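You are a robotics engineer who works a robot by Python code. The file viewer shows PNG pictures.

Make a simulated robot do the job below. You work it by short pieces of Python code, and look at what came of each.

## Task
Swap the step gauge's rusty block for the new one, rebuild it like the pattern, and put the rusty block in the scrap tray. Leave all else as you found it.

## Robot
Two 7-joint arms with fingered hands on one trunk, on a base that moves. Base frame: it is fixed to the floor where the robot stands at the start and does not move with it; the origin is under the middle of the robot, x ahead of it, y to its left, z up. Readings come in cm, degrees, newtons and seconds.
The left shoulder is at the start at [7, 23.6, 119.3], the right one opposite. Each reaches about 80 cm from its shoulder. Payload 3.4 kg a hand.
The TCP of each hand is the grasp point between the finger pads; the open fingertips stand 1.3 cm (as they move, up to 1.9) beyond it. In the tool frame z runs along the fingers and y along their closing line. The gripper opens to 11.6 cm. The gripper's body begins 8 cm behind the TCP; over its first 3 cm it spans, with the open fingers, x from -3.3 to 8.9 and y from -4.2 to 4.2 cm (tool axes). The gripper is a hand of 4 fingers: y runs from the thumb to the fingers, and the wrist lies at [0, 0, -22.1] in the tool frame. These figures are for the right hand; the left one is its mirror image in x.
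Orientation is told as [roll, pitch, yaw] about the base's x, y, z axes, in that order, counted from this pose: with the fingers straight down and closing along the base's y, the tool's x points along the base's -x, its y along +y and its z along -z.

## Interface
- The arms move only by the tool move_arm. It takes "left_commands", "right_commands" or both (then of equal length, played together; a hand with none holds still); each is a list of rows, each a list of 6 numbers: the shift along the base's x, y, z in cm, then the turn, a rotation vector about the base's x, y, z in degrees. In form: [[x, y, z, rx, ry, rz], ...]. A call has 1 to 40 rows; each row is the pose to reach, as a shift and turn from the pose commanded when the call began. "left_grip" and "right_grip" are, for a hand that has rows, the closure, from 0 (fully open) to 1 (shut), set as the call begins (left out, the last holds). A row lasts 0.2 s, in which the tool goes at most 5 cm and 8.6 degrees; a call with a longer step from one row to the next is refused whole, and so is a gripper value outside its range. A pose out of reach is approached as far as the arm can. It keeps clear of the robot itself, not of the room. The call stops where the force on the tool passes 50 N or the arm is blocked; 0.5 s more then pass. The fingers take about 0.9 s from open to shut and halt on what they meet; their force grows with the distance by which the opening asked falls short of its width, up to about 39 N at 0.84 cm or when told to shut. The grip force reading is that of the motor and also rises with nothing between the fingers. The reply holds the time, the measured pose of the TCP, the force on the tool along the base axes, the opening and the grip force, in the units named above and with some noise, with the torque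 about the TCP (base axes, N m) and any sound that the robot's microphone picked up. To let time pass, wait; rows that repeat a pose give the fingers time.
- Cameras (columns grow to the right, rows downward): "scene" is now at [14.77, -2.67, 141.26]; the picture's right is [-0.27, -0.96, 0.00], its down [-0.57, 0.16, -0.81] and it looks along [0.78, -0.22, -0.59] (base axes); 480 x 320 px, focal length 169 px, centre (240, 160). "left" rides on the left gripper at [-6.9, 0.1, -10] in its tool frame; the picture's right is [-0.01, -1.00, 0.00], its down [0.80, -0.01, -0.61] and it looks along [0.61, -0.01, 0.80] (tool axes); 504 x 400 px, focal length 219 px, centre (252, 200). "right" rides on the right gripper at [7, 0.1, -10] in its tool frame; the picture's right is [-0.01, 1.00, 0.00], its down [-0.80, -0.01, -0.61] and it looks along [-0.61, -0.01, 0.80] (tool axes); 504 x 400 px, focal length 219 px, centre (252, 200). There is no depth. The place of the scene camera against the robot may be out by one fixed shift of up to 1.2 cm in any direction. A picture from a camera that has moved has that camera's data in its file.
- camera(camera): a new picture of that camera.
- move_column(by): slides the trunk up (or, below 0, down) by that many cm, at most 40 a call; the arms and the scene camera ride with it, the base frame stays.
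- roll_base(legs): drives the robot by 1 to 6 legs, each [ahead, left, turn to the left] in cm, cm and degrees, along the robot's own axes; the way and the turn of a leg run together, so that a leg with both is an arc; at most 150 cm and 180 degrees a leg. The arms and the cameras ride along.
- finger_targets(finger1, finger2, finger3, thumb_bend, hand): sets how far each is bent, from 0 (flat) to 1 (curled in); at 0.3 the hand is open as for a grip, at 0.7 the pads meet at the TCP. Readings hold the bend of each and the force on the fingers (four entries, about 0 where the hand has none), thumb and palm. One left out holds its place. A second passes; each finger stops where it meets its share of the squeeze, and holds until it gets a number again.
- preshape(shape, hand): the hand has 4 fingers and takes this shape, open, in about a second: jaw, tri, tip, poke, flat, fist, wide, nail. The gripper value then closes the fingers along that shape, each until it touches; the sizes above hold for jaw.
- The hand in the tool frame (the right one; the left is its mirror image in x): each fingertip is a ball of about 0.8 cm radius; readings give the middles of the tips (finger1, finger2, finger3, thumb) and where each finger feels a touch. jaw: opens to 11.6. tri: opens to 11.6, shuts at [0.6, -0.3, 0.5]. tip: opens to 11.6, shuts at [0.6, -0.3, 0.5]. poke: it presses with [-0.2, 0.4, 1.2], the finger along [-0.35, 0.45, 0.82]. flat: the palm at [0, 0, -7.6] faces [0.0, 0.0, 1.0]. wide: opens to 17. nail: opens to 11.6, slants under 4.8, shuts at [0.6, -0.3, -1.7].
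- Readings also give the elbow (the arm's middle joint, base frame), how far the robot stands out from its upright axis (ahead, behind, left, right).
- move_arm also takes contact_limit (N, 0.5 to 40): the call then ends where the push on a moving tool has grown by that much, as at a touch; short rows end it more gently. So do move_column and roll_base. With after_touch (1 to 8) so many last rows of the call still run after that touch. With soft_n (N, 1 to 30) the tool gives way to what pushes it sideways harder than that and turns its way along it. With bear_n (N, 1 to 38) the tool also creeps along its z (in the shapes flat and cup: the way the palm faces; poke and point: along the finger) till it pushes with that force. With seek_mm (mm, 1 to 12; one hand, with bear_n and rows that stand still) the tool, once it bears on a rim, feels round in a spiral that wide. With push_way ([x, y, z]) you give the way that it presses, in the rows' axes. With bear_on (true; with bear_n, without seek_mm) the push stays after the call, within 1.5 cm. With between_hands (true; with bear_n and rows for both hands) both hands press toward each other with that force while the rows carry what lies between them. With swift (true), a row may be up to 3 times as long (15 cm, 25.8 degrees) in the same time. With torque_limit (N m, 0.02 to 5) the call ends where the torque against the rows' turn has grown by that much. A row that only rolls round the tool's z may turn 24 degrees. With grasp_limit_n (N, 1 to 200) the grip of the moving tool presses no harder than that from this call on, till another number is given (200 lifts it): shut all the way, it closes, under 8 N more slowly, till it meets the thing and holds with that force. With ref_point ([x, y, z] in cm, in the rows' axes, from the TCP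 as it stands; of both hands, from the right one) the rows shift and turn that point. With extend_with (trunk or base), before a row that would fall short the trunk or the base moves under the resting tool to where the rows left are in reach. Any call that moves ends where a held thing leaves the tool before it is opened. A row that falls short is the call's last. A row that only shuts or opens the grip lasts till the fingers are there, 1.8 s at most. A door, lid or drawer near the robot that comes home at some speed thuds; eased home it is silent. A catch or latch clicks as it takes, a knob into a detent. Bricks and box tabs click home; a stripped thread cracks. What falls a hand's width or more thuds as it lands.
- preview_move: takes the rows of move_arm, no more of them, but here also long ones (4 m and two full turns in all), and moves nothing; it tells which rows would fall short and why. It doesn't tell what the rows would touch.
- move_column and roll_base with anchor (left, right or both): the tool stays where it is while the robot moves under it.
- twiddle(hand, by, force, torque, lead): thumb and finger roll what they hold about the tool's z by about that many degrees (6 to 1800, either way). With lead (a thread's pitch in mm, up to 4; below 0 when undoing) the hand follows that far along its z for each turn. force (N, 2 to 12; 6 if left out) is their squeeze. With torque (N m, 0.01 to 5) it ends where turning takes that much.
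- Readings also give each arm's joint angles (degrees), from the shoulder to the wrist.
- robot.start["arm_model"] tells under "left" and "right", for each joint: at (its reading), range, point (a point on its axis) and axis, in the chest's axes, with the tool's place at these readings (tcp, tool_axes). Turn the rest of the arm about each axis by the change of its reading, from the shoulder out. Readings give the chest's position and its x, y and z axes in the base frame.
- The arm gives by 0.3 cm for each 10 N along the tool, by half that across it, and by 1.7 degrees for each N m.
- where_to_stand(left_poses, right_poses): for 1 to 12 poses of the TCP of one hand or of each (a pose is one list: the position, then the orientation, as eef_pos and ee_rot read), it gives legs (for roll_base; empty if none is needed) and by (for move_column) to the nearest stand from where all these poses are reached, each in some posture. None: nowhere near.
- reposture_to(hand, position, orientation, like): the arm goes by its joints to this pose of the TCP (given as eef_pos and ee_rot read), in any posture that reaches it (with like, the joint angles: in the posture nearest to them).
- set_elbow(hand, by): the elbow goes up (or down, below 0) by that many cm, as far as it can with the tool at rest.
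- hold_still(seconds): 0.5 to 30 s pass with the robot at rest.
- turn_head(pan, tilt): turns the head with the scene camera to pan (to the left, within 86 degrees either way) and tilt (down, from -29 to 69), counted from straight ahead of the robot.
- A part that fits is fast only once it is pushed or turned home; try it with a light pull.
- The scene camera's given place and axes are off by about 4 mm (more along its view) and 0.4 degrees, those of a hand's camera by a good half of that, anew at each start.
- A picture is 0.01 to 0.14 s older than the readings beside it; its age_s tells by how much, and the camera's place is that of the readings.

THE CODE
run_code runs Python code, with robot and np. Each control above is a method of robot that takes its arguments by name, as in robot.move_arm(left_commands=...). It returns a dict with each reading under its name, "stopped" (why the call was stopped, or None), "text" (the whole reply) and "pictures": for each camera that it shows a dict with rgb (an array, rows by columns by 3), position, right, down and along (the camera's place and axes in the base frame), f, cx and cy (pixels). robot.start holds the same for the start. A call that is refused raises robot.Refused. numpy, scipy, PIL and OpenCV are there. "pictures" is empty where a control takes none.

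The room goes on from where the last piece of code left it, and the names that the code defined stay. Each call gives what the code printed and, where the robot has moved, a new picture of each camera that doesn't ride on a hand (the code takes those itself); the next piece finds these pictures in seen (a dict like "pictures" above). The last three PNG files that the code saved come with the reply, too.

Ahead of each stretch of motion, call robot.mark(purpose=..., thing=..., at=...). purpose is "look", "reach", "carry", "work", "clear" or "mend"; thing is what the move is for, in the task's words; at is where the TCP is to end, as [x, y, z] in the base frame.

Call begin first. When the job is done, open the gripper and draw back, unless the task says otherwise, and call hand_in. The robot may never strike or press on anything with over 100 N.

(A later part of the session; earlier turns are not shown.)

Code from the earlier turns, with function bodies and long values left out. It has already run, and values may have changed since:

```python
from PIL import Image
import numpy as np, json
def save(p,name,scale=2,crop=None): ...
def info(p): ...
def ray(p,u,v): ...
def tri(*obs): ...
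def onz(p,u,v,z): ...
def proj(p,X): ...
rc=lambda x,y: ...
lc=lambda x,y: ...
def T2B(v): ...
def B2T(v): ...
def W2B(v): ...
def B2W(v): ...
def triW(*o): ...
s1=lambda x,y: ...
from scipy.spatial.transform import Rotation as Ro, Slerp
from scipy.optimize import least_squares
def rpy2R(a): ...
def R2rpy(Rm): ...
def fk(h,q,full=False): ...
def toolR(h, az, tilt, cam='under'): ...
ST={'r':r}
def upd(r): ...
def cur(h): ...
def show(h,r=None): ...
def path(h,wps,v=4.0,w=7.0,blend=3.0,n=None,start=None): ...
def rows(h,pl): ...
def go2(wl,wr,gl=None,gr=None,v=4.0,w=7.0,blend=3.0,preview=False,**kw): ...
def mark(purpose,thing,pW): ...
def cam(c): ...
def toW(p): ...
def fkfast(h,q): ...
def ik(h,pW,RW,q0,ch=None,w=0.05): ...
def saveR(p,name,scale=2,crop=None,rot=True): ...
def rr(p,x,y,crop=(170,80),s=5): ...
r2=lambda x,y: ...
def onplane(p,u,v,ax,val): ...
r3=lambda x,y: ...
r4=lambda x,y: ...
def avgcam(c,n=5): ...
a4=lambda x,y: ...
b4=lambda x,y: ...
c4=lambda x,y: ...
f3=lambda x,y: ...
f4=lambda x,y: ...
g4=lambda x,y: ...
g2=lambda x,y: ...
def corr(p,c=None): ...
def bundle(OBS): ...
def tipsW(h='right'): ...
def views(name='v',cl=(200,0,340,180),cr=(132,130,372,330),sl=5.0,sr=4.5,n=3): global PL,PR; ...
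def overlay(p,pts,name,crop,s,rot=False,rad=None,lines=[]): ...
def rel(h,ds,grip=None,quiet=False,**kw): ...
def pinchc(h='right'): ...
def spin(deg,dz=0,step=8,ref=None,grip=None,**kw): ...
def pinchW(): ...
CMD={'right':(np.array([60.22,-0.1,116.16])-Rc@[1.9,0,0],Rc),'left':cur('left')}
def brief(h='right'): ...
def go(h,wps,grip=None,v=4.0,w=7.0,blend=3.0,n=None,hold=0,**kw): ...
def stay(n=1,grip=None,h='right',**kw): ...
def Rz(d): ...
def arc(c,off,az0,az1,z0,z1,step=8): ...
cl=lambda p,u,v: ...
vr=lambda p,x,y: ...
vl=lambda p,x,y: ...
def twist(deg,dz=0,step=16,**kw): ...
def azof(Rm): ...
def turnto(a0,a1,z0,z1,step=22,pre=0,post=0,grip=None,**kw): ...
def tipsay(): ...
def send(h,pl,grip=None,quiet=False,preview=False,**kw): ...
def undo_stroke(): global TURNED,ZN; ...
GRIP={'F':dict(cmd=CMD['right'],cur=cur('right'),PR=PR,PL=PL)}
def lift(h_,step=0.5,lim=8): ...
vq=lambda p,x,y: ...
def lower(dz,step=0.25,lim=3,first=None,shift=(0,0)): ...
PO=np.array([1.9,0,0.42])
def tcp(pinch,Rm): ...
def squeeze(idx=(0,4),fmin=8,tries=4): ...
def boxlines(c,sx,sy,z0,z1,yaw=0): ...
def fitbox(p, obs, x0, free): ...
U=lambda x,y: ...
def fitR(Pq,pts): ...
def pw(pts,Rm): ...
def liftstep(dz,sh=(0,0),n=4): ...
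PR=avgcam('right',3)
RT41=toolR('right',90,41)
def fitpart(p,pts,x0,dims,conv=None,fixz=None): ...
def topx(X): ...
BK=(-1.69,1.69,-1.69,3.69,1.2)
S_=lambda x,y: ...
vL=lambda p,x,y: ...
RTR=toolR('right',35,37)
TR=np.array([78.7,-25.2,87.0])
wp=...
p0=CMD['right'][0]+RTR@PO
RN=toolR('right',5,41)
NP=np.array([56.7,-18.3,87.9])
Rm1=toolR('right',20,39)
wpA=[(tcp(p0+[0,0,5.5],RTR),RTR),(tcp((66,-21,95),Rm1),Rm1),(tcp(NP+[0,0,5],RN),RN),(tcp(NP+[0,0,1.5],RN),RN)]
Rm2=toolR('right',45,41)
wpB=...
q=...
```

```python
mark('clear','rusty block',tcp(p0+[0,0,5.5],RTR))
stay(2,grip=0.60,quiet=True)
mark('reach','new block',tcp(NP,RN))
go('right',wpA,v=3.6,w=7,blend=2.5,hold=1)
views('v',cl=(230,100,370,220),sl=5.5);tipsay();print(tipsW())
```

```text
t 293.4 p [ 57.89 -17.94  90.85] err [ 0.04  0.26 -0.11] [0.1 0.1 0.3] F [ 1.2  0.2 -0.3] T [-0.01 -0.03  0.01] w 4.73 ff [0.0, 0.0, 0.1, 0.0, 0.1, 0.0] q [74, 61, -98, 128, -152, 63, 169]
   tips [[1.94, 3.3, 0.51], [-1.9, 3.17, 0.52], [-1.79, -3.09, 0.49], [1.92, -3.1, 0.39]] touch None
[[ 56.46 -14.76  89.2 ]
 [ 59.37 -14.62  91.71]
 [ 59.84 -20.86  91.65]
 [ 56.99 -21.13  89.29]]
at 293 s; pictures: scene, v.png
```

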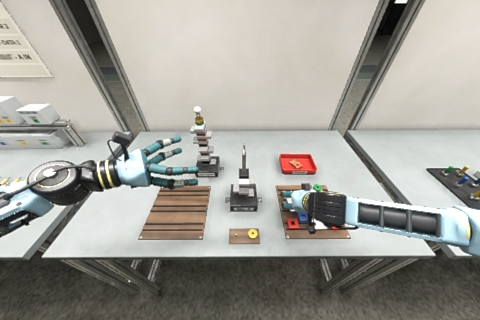

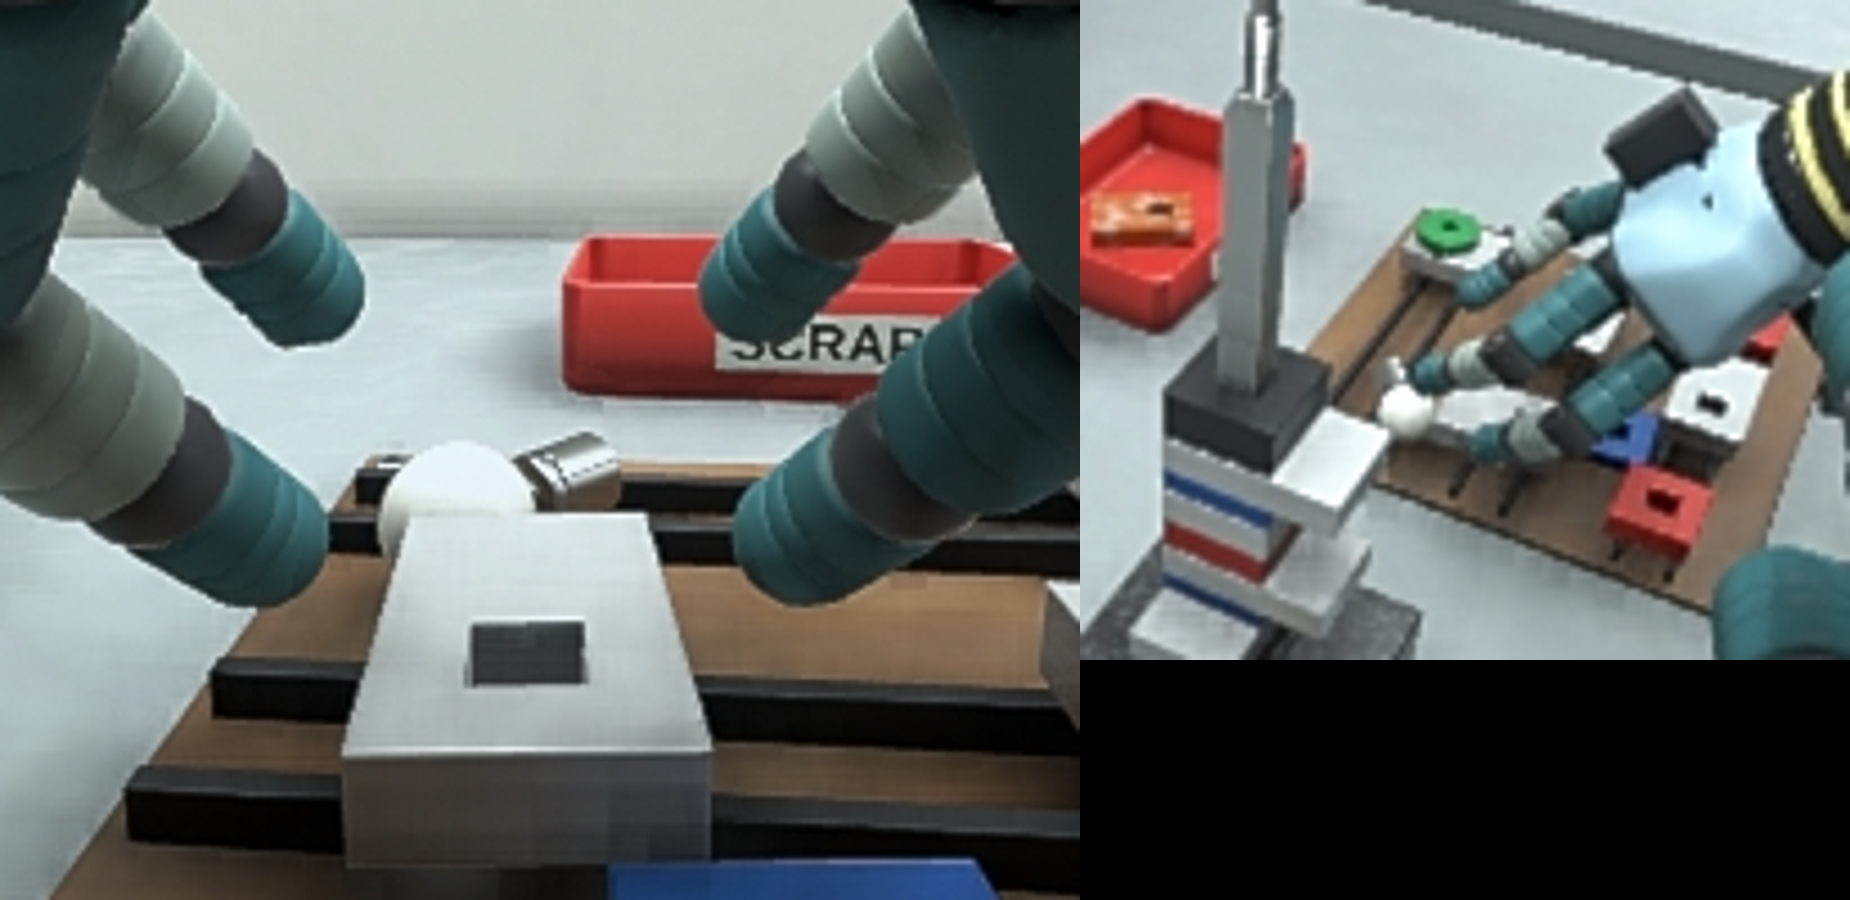

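```python
x=fitpart(PR,{(-1,-1,1):(343,756),(1,-1,1):(712,750),(-1,-1,0):(348,868),(1,-1,0):(711,862),(-1,1,1):(412,515),(1,1,1):(646,513)},[55.8,-18.2,88.5,-85],BK)
p,Rm=cur('right');print('pinch reading',p+Rm@PO, 'az',np.degrees(np.arctan2(Rm[1,2],Rm[0,2])))
for nm,uv in [('hole nl',(467,687)),('hole nr',(587,683)),('hole fl',(472,622)),('hole fr',(584,620))]:print(nm,onplane(*vr(PR,*uv),2,x[2]))
for nm,uv in [('far rail top near edge',(215,672)),('far rail top far edge',(222,657)),('near rail near edge',(128,790)),('near rail far edge',(138,768)),('far rail R',(900,697)),('near rail R',(900,822))]:print(nm,onplane(*vr(PR,*uv),2,87.3))
hd=Rz(x[3])@[0,1,0];lat=Rz(x[3])@[1,0,0];d=p+Rm@PO-x[:3]
print('along',d@hd,'lat',d@lat,'z above mid',d[2]+0.6)
print('ball',tri(vr(PR,457,517),(corr(PL),230+(1408-1080)/5.5,100+410/5.5)))
PNEW=dict(PR)
```

```text
fit [ 55.61 -18.08  88.58 -84.7 ] res [ 0.2  0.6 -0.4  0.2 -0.  -0.   0.2 -0.3  0.1 -0.4  0.1 -0.3]
pinch reading [ 56.73581007 -18.04392279  89.28853448] az 5.352731985822296
hole nl [ 54.9  -17.52  88.58]
hole nr [ 55.06 -18.73  88.58]
hole fl [ 56.2  -17.38  88.58]
hole fr [ 56.33 -18.65  88.58]
far rail top near edge [ 57.02 -13.91  87.3 ]
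far rail top far edge [ 57.38 -13.86  87.3 ]
near rail near edge [ 54.77 -13.91  87.3 ]
near rail far edge [ 55.12 -13.84  87.3 ]
far rail R [ 57.09 -22.47  87.3 ]
near rail R [ 54.88 -21.87  87.3 ]
along 1.1293465003190568 lat 0.06646314886188934 z above mid 1.304026396385288
ball (array([ 60.63, -16.56,  88.12]), array([0.18, 0.18]))
at 293 s; pictures: none, as the robot has not moved
```

```python
p0=CMD['right'][0];dv=-0.28*hd-0.05*lat+np.array([0,0,-1.35])
r=send('right',[(p0+dv*i/4,RN) for i in (1,2,3,4)],contact_limit=5)
stay(5,grip=1,grasp_limit_n=26)
print(squeeze(fmin=18))
views('v',cl=(230,100,370,220),sl=5.5);tipsay()
GRIP['new']=dict(cmd=CMD['right'],cur=cur('right'),PR=dict(PR),PL=dict(PL))
```

```text
t 294.8 p [ 57.54 -17.87  89.72] err [-0.03  0.3   0.11] [-0.1 -0.1  0.3] F [-0.3 -0.6  3.2] T [-0.14  0.04 -0.05] w 4.71 ff [0.0, 0.0, 0.0, 0.0, 3.4, 0.0] q [72, 61, -99, 127, -154, 63, 170]
t 297.2 p [ 57.6  -18.02  89.62] err [0.03 0.15 0.01] [0.2 0.  0.4] F [-2.2 -1.2  2.4] T [0.05 0.03 0.04] w 2.21 ff [20.0, 0.0, 0.0, 0.0, 20.6, 0.0] q [72, 61, -99, 127, -154, 63, 170]
True
   tips [[1.88, 2.25, 0.41], [-1.91, 0.51, 0.28], [-1.86, -0.53, 0.31], [1.9, -2.14, 0.28]] touch [[1.92, 1.8, 0.38], None, None, [1.82, -1.66, 0.28]]
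at 297 s; pictures: scene, v.png
```

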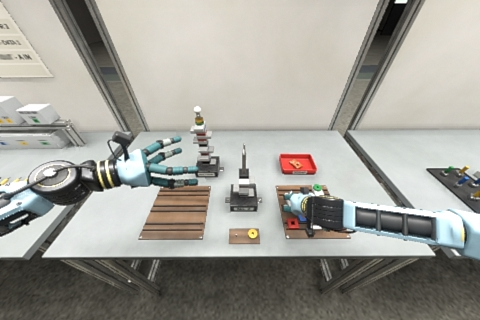

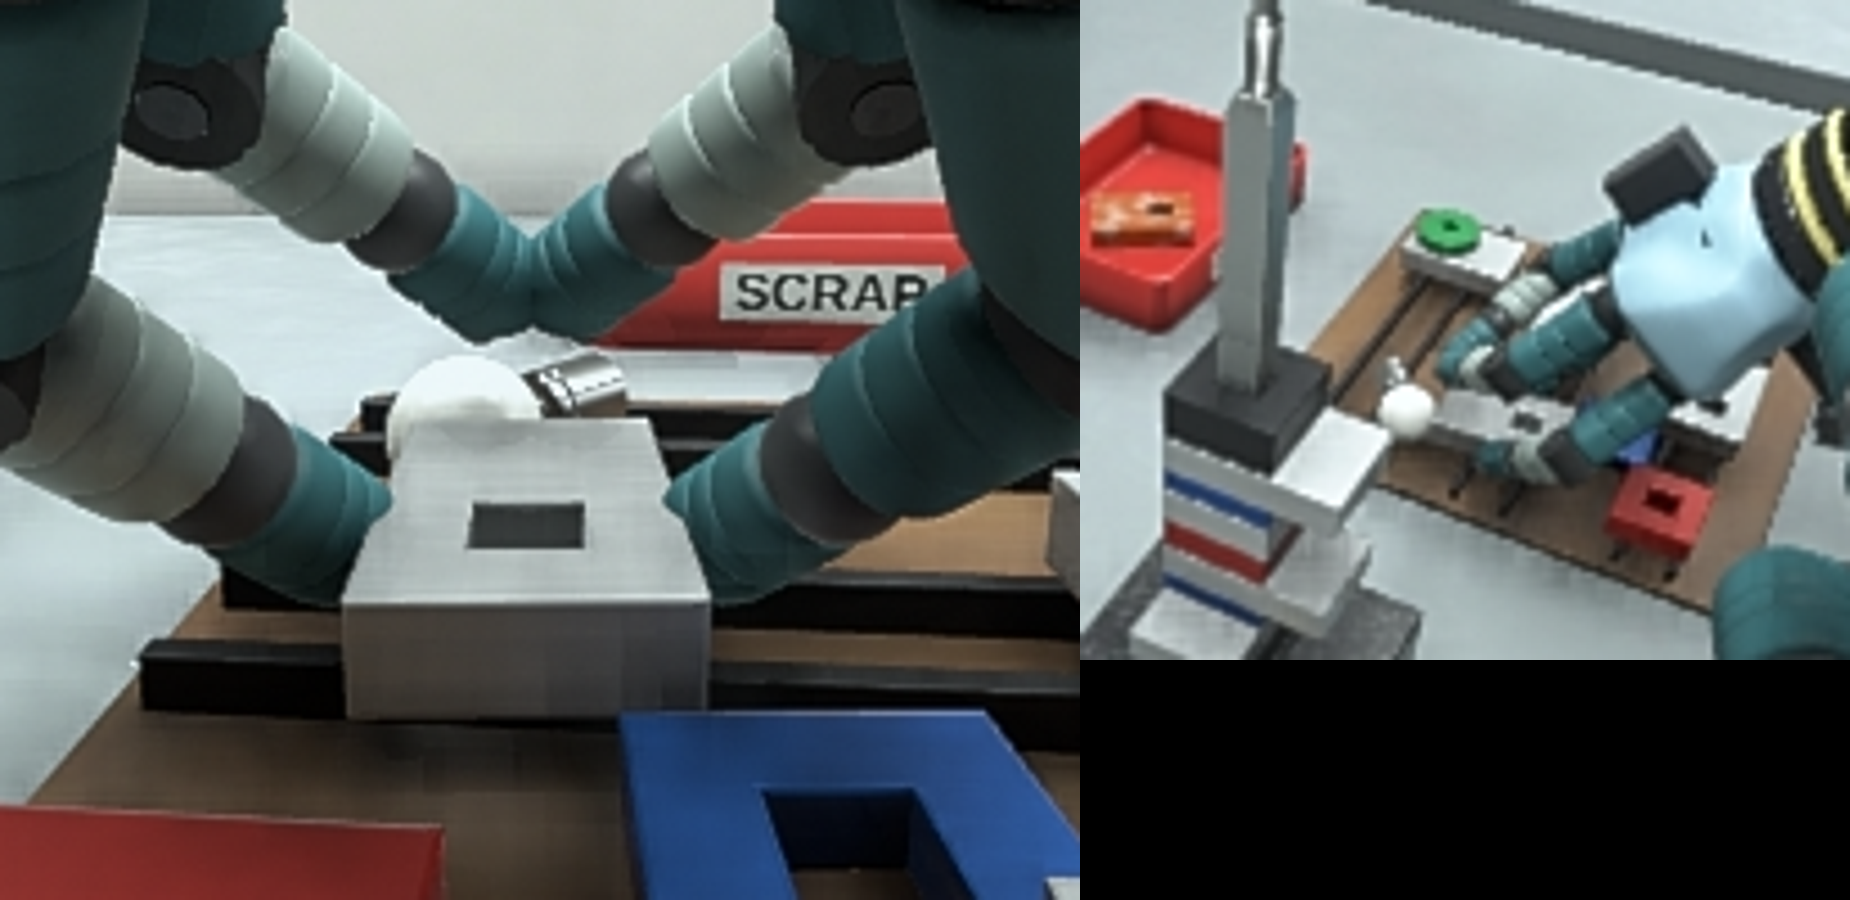

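```python
x=fitpart(PR,{(-1,-1,1):(343,603),(1,-1,1):(710,600),(-1,-1,0):(348,718),(-1,1,1):(412,420),(1,1,1):(648,419)},[55.6,-18.1,88.5,-85],BK)
p,Rm=cur('right');d=p+Rm@PO-x[:3];print('along',d@hd,'lat',d@lat,'z above mid',d[2]+0.6)
squeeze(fmin=23,tries=2);brief()
mark('carry','new block',tcp((60.1,0.45,102.6),RT41))
liftstep(2.0,sh=(-0.05,0),n=4)
views('v',cl=(230,100,370,220),sl=5.5);tipsay()
```

```text
fit [ 55.69 -18.13  88.51 -85.15] res [ 0.2  0.3 -0.2  0.3  0.  -0.3 -0.4 -0.3  0.3 -0.2]
along 0.7574983021579128 lat 0.06756150200005395 z above mid 0.14994956155825034
t 298.5 p [ 57.62 -18.01  89.61] err [ 0.05  0.16 -0.  ] [0.1 0.1 0.3] F [ 0.2 -0.4 -0. ] T [-0.02  0.03  0.04] w 2.18 ff [23.2, 0.0, 0.0, 0.1, 24.1, 0.1] q [72, 61, -99, 127, -154, 63, 170]
t 299.8 p [ 57.54 -17.77  91.59] err [ 0.02  0.41 -0.02] [0.1 0.1 0.3] F [ 0.2  0.  -1.2] T [-0.02 -0.05 -0.01] w 2.18 ff [23.2, 0.0, 0.0, 0.0, 23.2, 0.0] q [74, 62, -97, 129, -151, 64, 168]
   tips [[1.88, 2.25, 0.41], [-1.89, 0.39, 0.28], [-1.86, -0.53, 0.31], [1.9, -2.14, 0.28]] touch [[1.86, 1.85, 0.47], None, None, [1.9, -1.56, 0.25]]
at 300 s; pictures: scene, v.png
```

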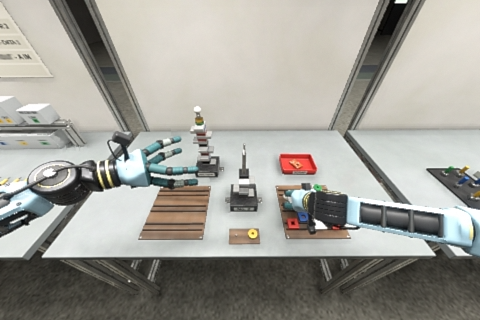

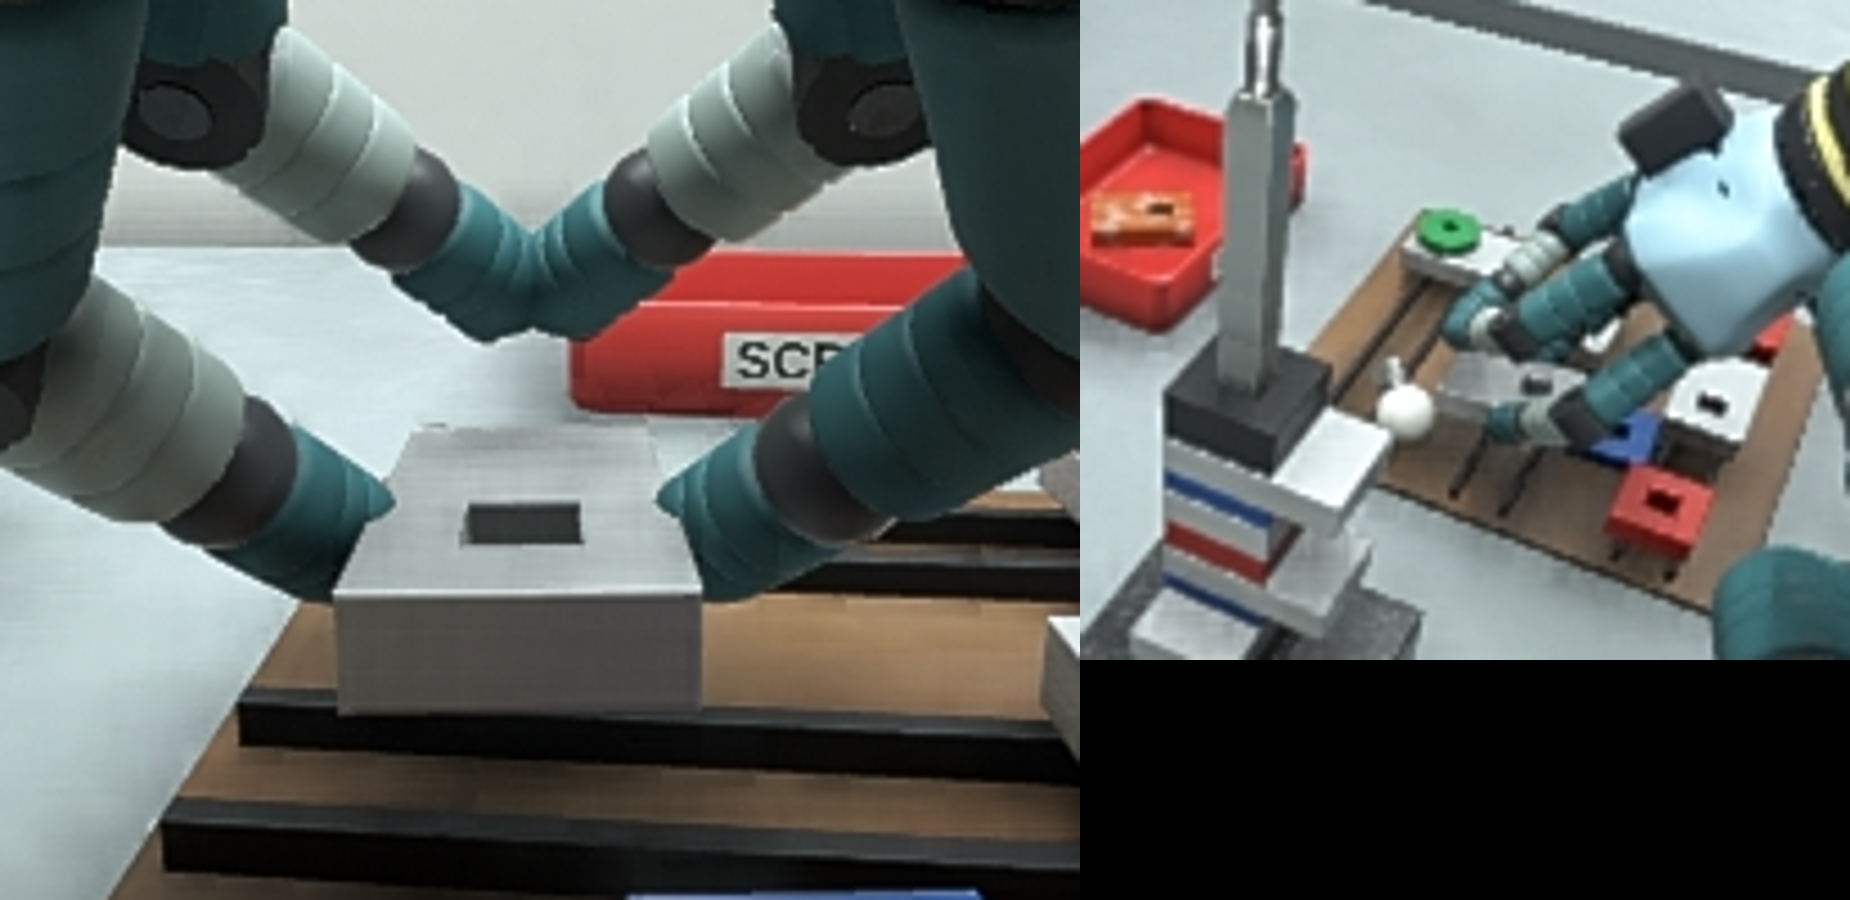

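```python
p0=CMD['right'][0]+RN@PO
Rm2=toolR('right',45,41)
wp=[(tcp(p0+[0,0,3],RN),RN),(tcp((58.6,-14,105),Rm2),Rm2),(tcp((60.1,-7.5,115.4),RT41),RT41),(tcp((60.15,0.36,115.3),RT41),RT41)]
if go('right',wp,v=2.5,w=6,preview=True):
    go('right',wp,v=2.5,w=6,blend=2.5,hold=2)
    views('v');tipsay()
```

```text
every row is in reach
t 304.6 p [ 60.25   1.71 116.81] err [ 0.1   0.19 -0.05] [ 0.1  0.3 -0.1] F [ 0.3  0.4 -1.6] T [ 0.   -0.01 -0.01] w 2.18 ff [23.3, 0.0, 0.0, 0.0, 23.3, 0.1] q [98, 29, -77, 80, -61, 75, 53]
   tips [[1.89, 2.17, 0.35], [-1.89, 0.39, 0.28], [-1.86, -0.53, 0.31], [1.84, -2.2, 0.33]] touch [[1.78, 1.7, 0.35], None, None, [1.82, -1.68, 0.3]]
at 305 s; pictures: scene, v.png
```

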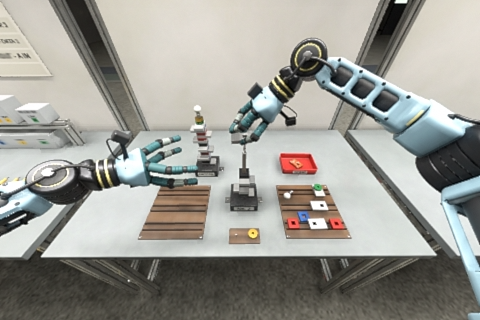

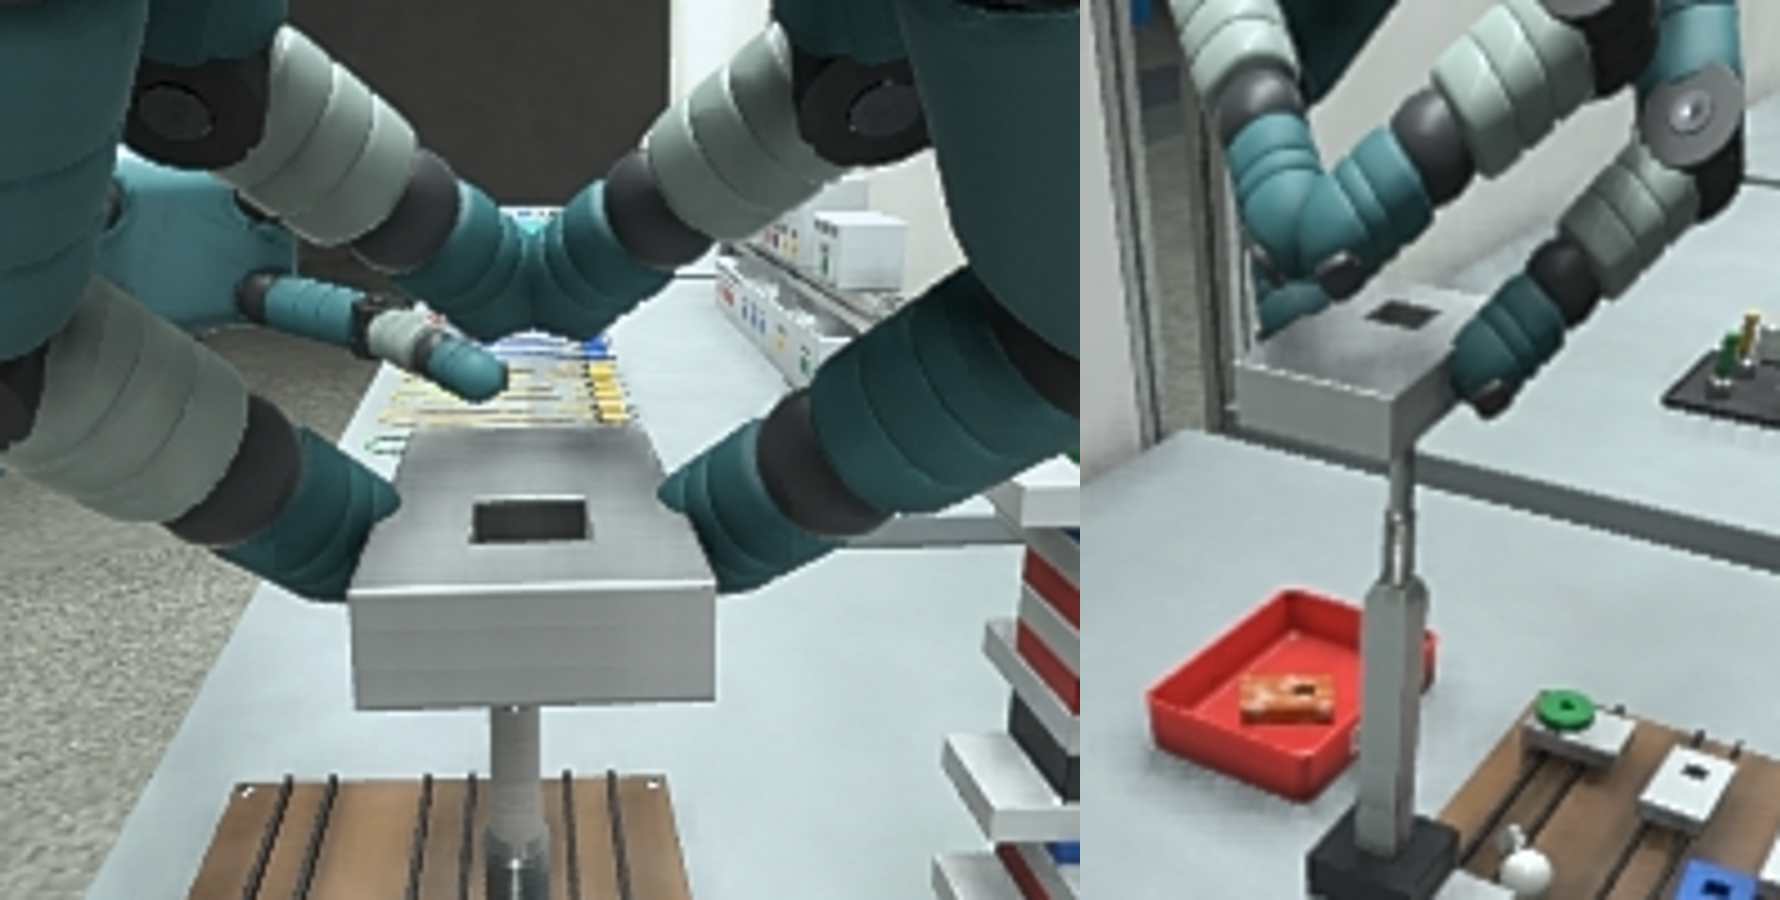

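```python
def fit6(p,pts,x0,conv=None,quiet=False):
    """pts: list of ((X,Y,Z) in part frame (origin hole centre on the top face),(px,py)); x0=[x,y,z,rx,ry,yaw]"""
    conv=conv or U;q=corr(p)
    def f(x):
        Rm=Ro.from_euler('xy',x[3:5],degrees=True).as_matrix()@Rz(x[5])
        return np.concatenate([proj(q,x[:3]+Rm@np.array(X))-conv(*uv) for X,uv in pts])
    s=least_squares(f,x0)
    if not quiet: print('  fit6',np.round(s.x,2).tolist(),'rms',round(float(np.sqrt(np.mean(s.fun**2))),2))
    return s.x
def partpts(nl,nr,bl,br,fl,fr,hole=None,dims=BK):
    a,b,c,d,h=dims
    P=[((a,c,0),nl),((b,c,0),nr),((a,c,-h),bl),((b,c,-h),br),((a,d,0),fl),((b,d,0),fr)]
    if hole: P+=[((sx*.65,sy*.65,0),uv) for (sx,sy),uv in zip(((-1,-1),(1,-1),(-1,1),(1,1)),hole)]
    return [(X,uv) for X,uv in P if uv is not None]
xn=fit6(PR,partpts((350,590),(715,584),(354,711),(714,701),(419,429),(645,424),[(470,544),(591,539),(476,501),(586,496)]),[60.2,0,115.7,0,0,0])
g=GRIP['rusty']['up']
xr=fit6(g,partpts((326,580),(702,574),(333,700),(700,692),(403,404),(642,405),[(456,531),(580,527),(462,483),(577,480)]),[60.2,0,115.7,0,0,0])
saveR(PR,'a.png',scale=6,crop=(190,260,310,400));saveR(g,'b.png',scale=6,crop=(190,260,310,400))
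a=Image.open('a.png');b=Image.open('b.png');im=Image.new('RGB',(a.width*2,a.height));im.paste(a,(0,0));im.paste(b,(a.width,0));im.save('ab.png')
import os;os.remove('a.png');os.remove('b.png')
```

```text
fit6 [60.47, -0.17, 115.65, -2.08, -0.58, -0.04] rms 0.34
  fit6 [60.14, -0.06, 115.96, -0.18, -0.38, -0.15] rms 0.33
at 305 s; pictures: ab.png
```

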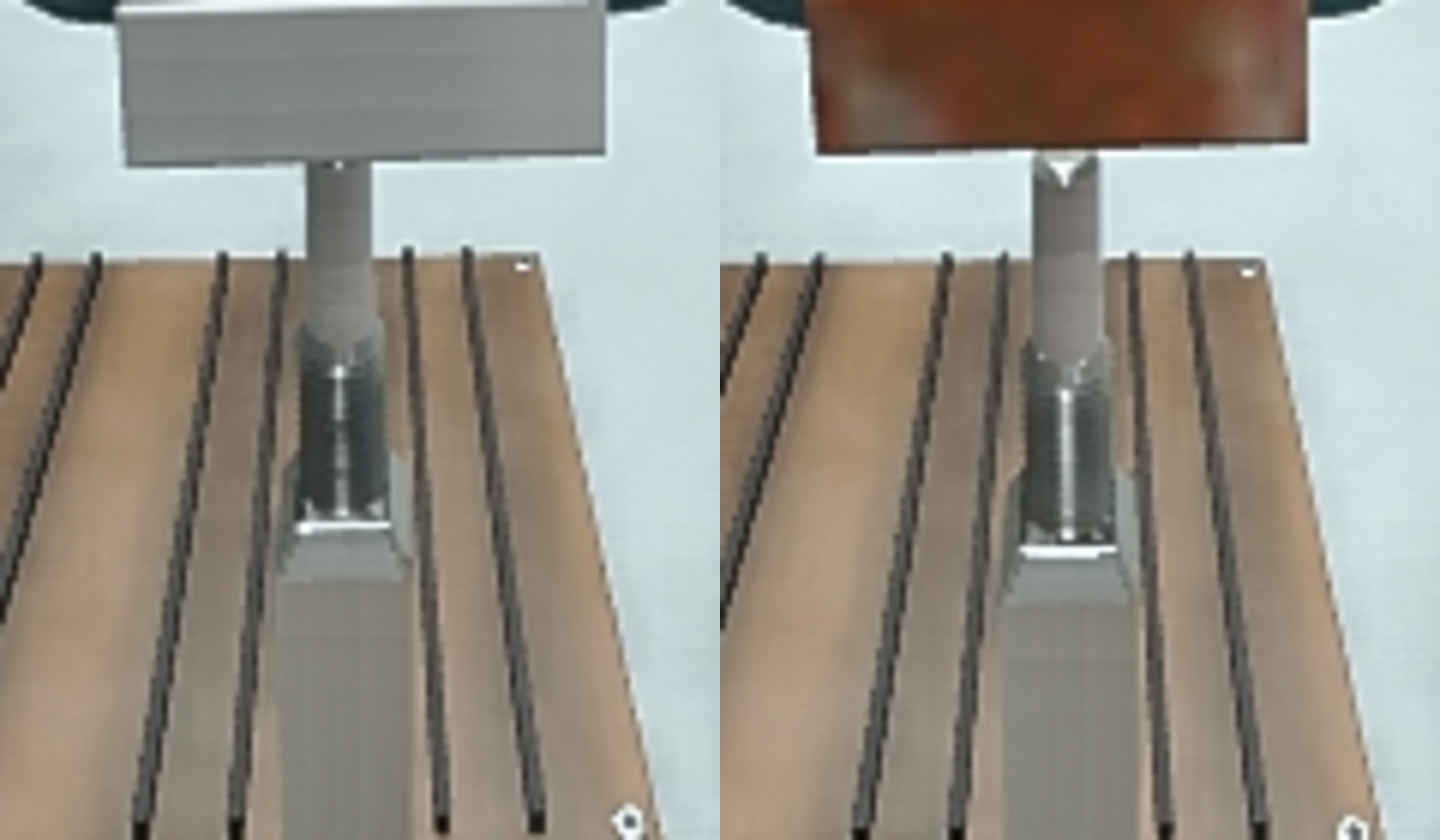

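```python
RT43=toolR('right',90,43)
pl=[(tcp((59.94,0.48,114.9),RT43),RT43)]+[(tcp((59.94,0.48,z),RT43),RT43) for z in np.linspace(114.4,111.1,7)]
r=send('right',pl,contact_limit=4)
views('v');tipsay()
```

```text
t 306.9 p [ 60.07   1.84 112.61] err [ 0.13  0.26 -0.09] [0.  0.4 0.3] F [-0.5  0.2 -1.2] T [0.02 0.01 0.02] w 2.18 ff [23.1, 0.1, 0.0, 0.0, 23.4, 0.1] q [93, 32, -78, 85, -63, 69, 52]
   tips [[1.89, 2.17, 0.35], [-1.89, 0.39, 0.28], [-1.86, -0.53, 0.31], [1.82, -2.2, 0.38]] touch [[1.76, 1.72, 0.38], None, None, [1.83, -1.71, 0.38]]
at 307 s; pictures: scene, v.png
```

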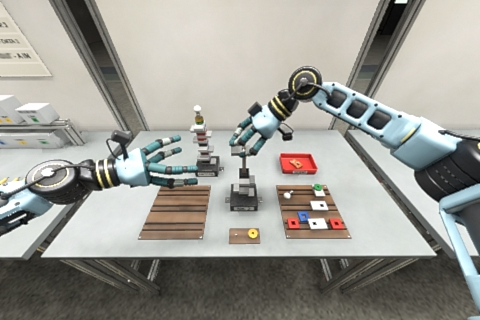

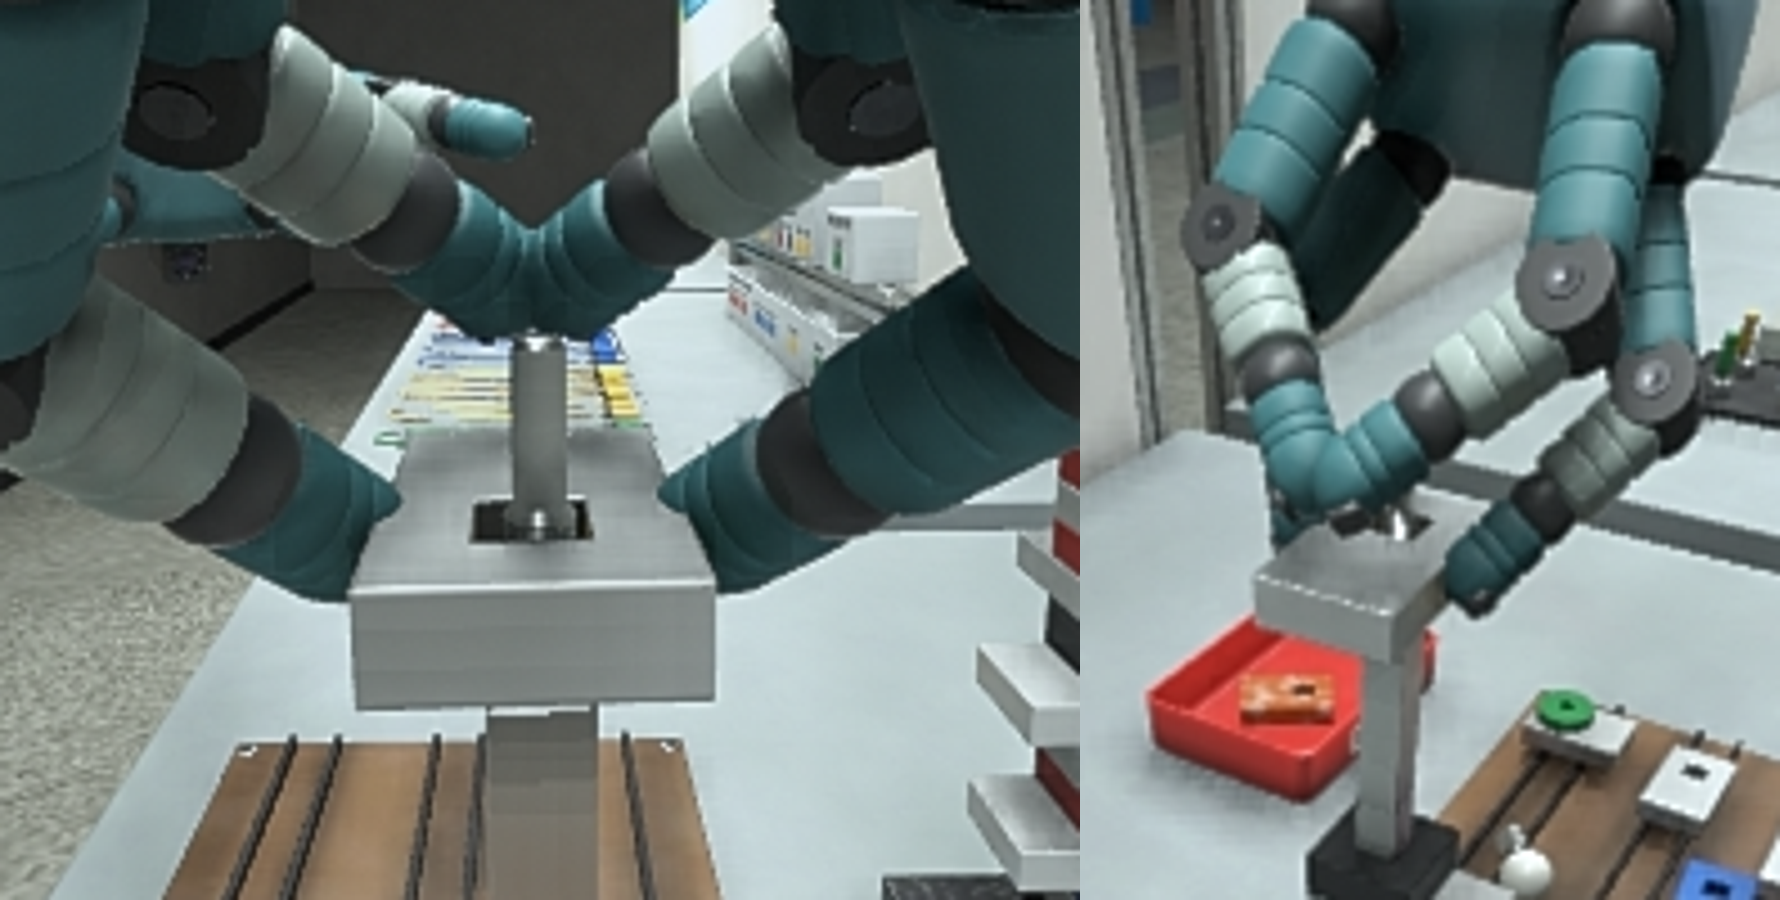

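```python
pl=[(tcp((60.02,0.48,z),RT43),RT43) for z in (110.9,110.6,110.3,110.0,109.7,109.3,108.8,108.3)]
r=send('right',pl+[pl[-1]]*2,contact_limit=4)
views('v');tipsay()
```

```text
t 309.1 p [ 60.12   1.91 109.91] err [0.1  0.33 0.01] [0.  0.4 0.3] F [-1.3 -1.8  0.1] T [-0.03  0.04  0.  ] w 2.13 ff [24.8, 0.0, 0.1, 0.1, 23.8, 0.0] q [90, 32, -79, 86, -64, 67, 50]
   tips [[1.86, 2.09, 0.28], [-1.89, 0.39, 0.28], [-1.86, -0.53, 0.31], [1.94, -2.19, 0.44]] touch [[1.92, 1.66, 0.23], None, None, [1.93, -1.75, 0.36]]
at 309 s; pictures: scene, v.png
```

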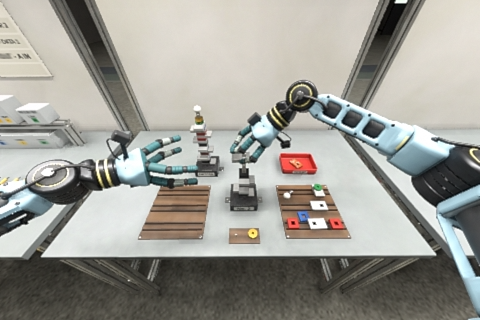

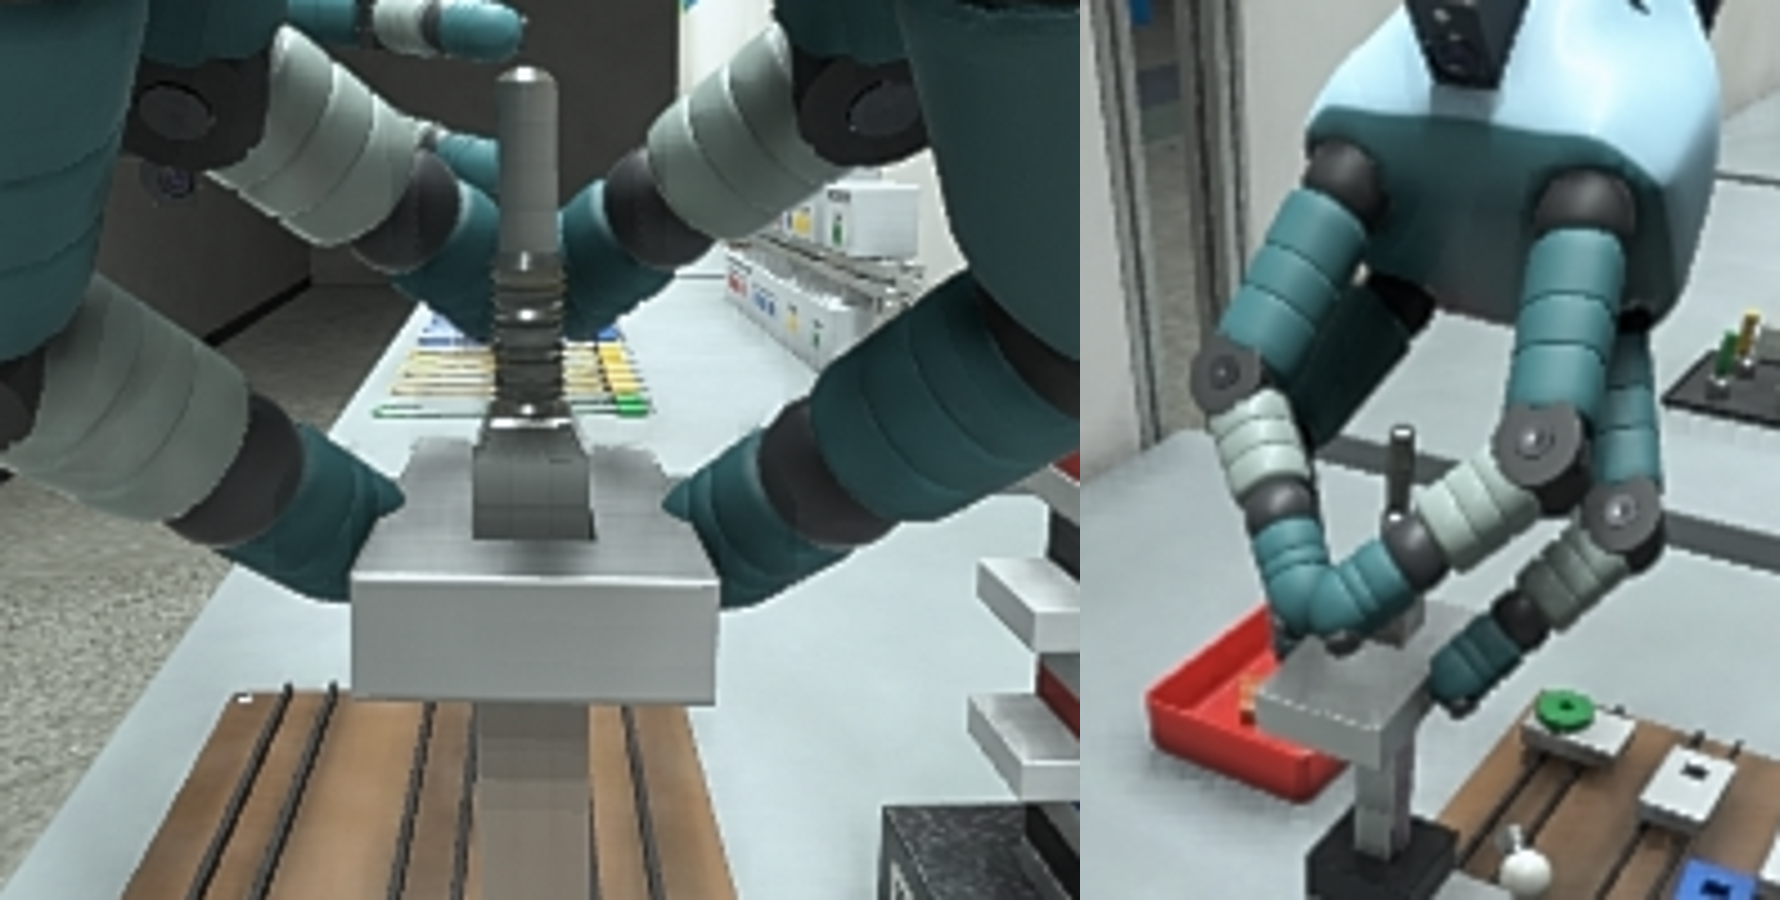

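```python
pl=[(tcp((59.98,0.36,z),RT43),RT43) for z in (107.8,107,106.2,105.4,104.6,103.9,103.4,103.1,102.85,102.6,102.35,102.1)]
r=send('right',pl,contact_limit=4)
views('v');tipsay();print(pinchW())
```

```text
t 312.6 p [ 60.12   1.63 104.39] err [ 0.14  0.17 -0.  ] [-0.   0.3  0.4] F [0.2 0.1 0.3] T [-0.01 -0.05 -0.01] w 2.13 ff [24.9, 0.0, 0.1, 0.1, 24.3, 0.0] q [84, 34, -81, 87, -67, 62, 47]
  >> stopped in row 12 (right hand): the force on the tool changed by as much as was asked; the commanded pose now lies on the row's line, as far along as the tool got []
   tips [[1.86, 2.09, 0.28], [-1.89, 0.39, 0.28], [-1.86, -0.53, 0.31], [1.94, -2.19, 0.44]] touch [[1.91, 1.74, 0.36], None, None, [1.88, -1.72, 0.36]]
[ 60.17   0.49 102.83]
at 313 s; pictures: scene, v.png
```

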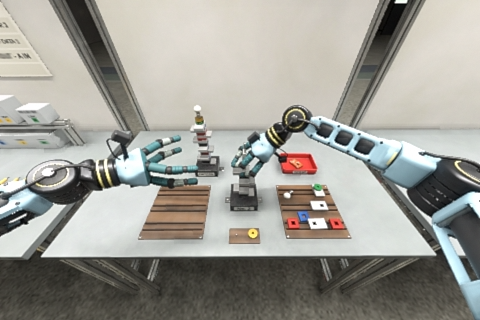

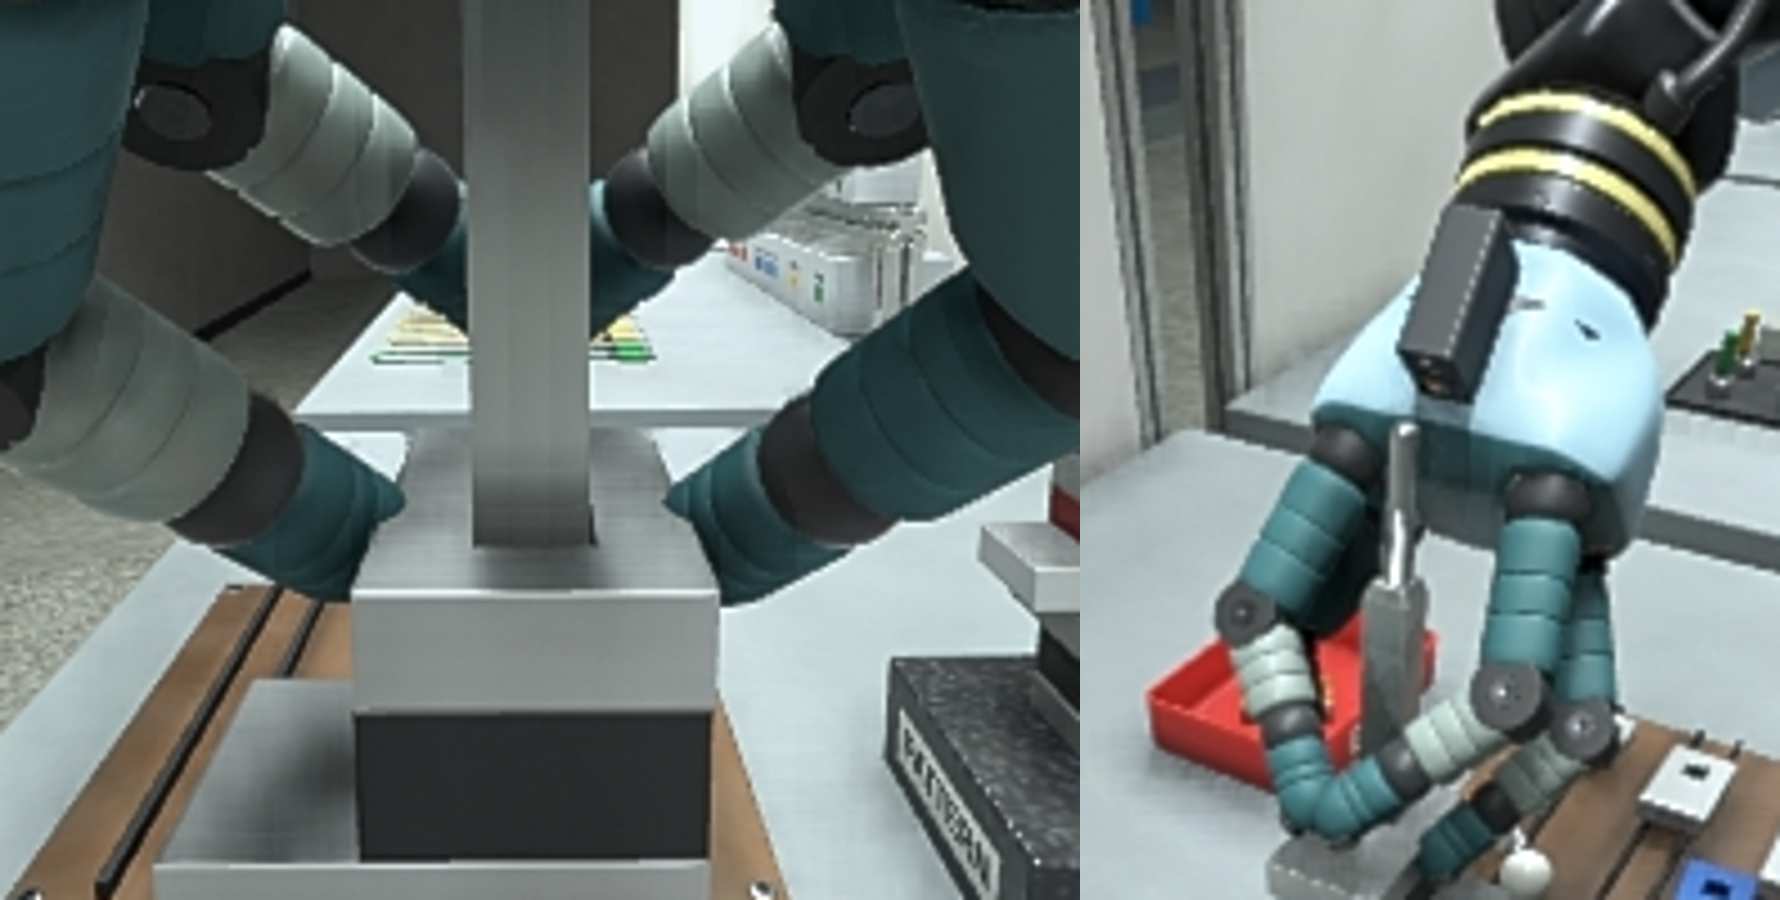

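```python
PRf=avgcam('right',5);PLf=avgcam('left',5);sc=avgcam('scene',5)
saveR(PRf,'r.png',scale=3)
Image.fromarray(PLf['rgb'].astype(np.uint8)).resize((1512,1200),Image.BICUBIC).save('l.png')
Image.fromarray(sc['rgb'].astype(np.uint8)).crop((180,95,280,220)).resize((900,1125),Image.BICUBIC).save('s.png')
```

```text
at 313 s; pictures: r.png, l.png, s.png
```

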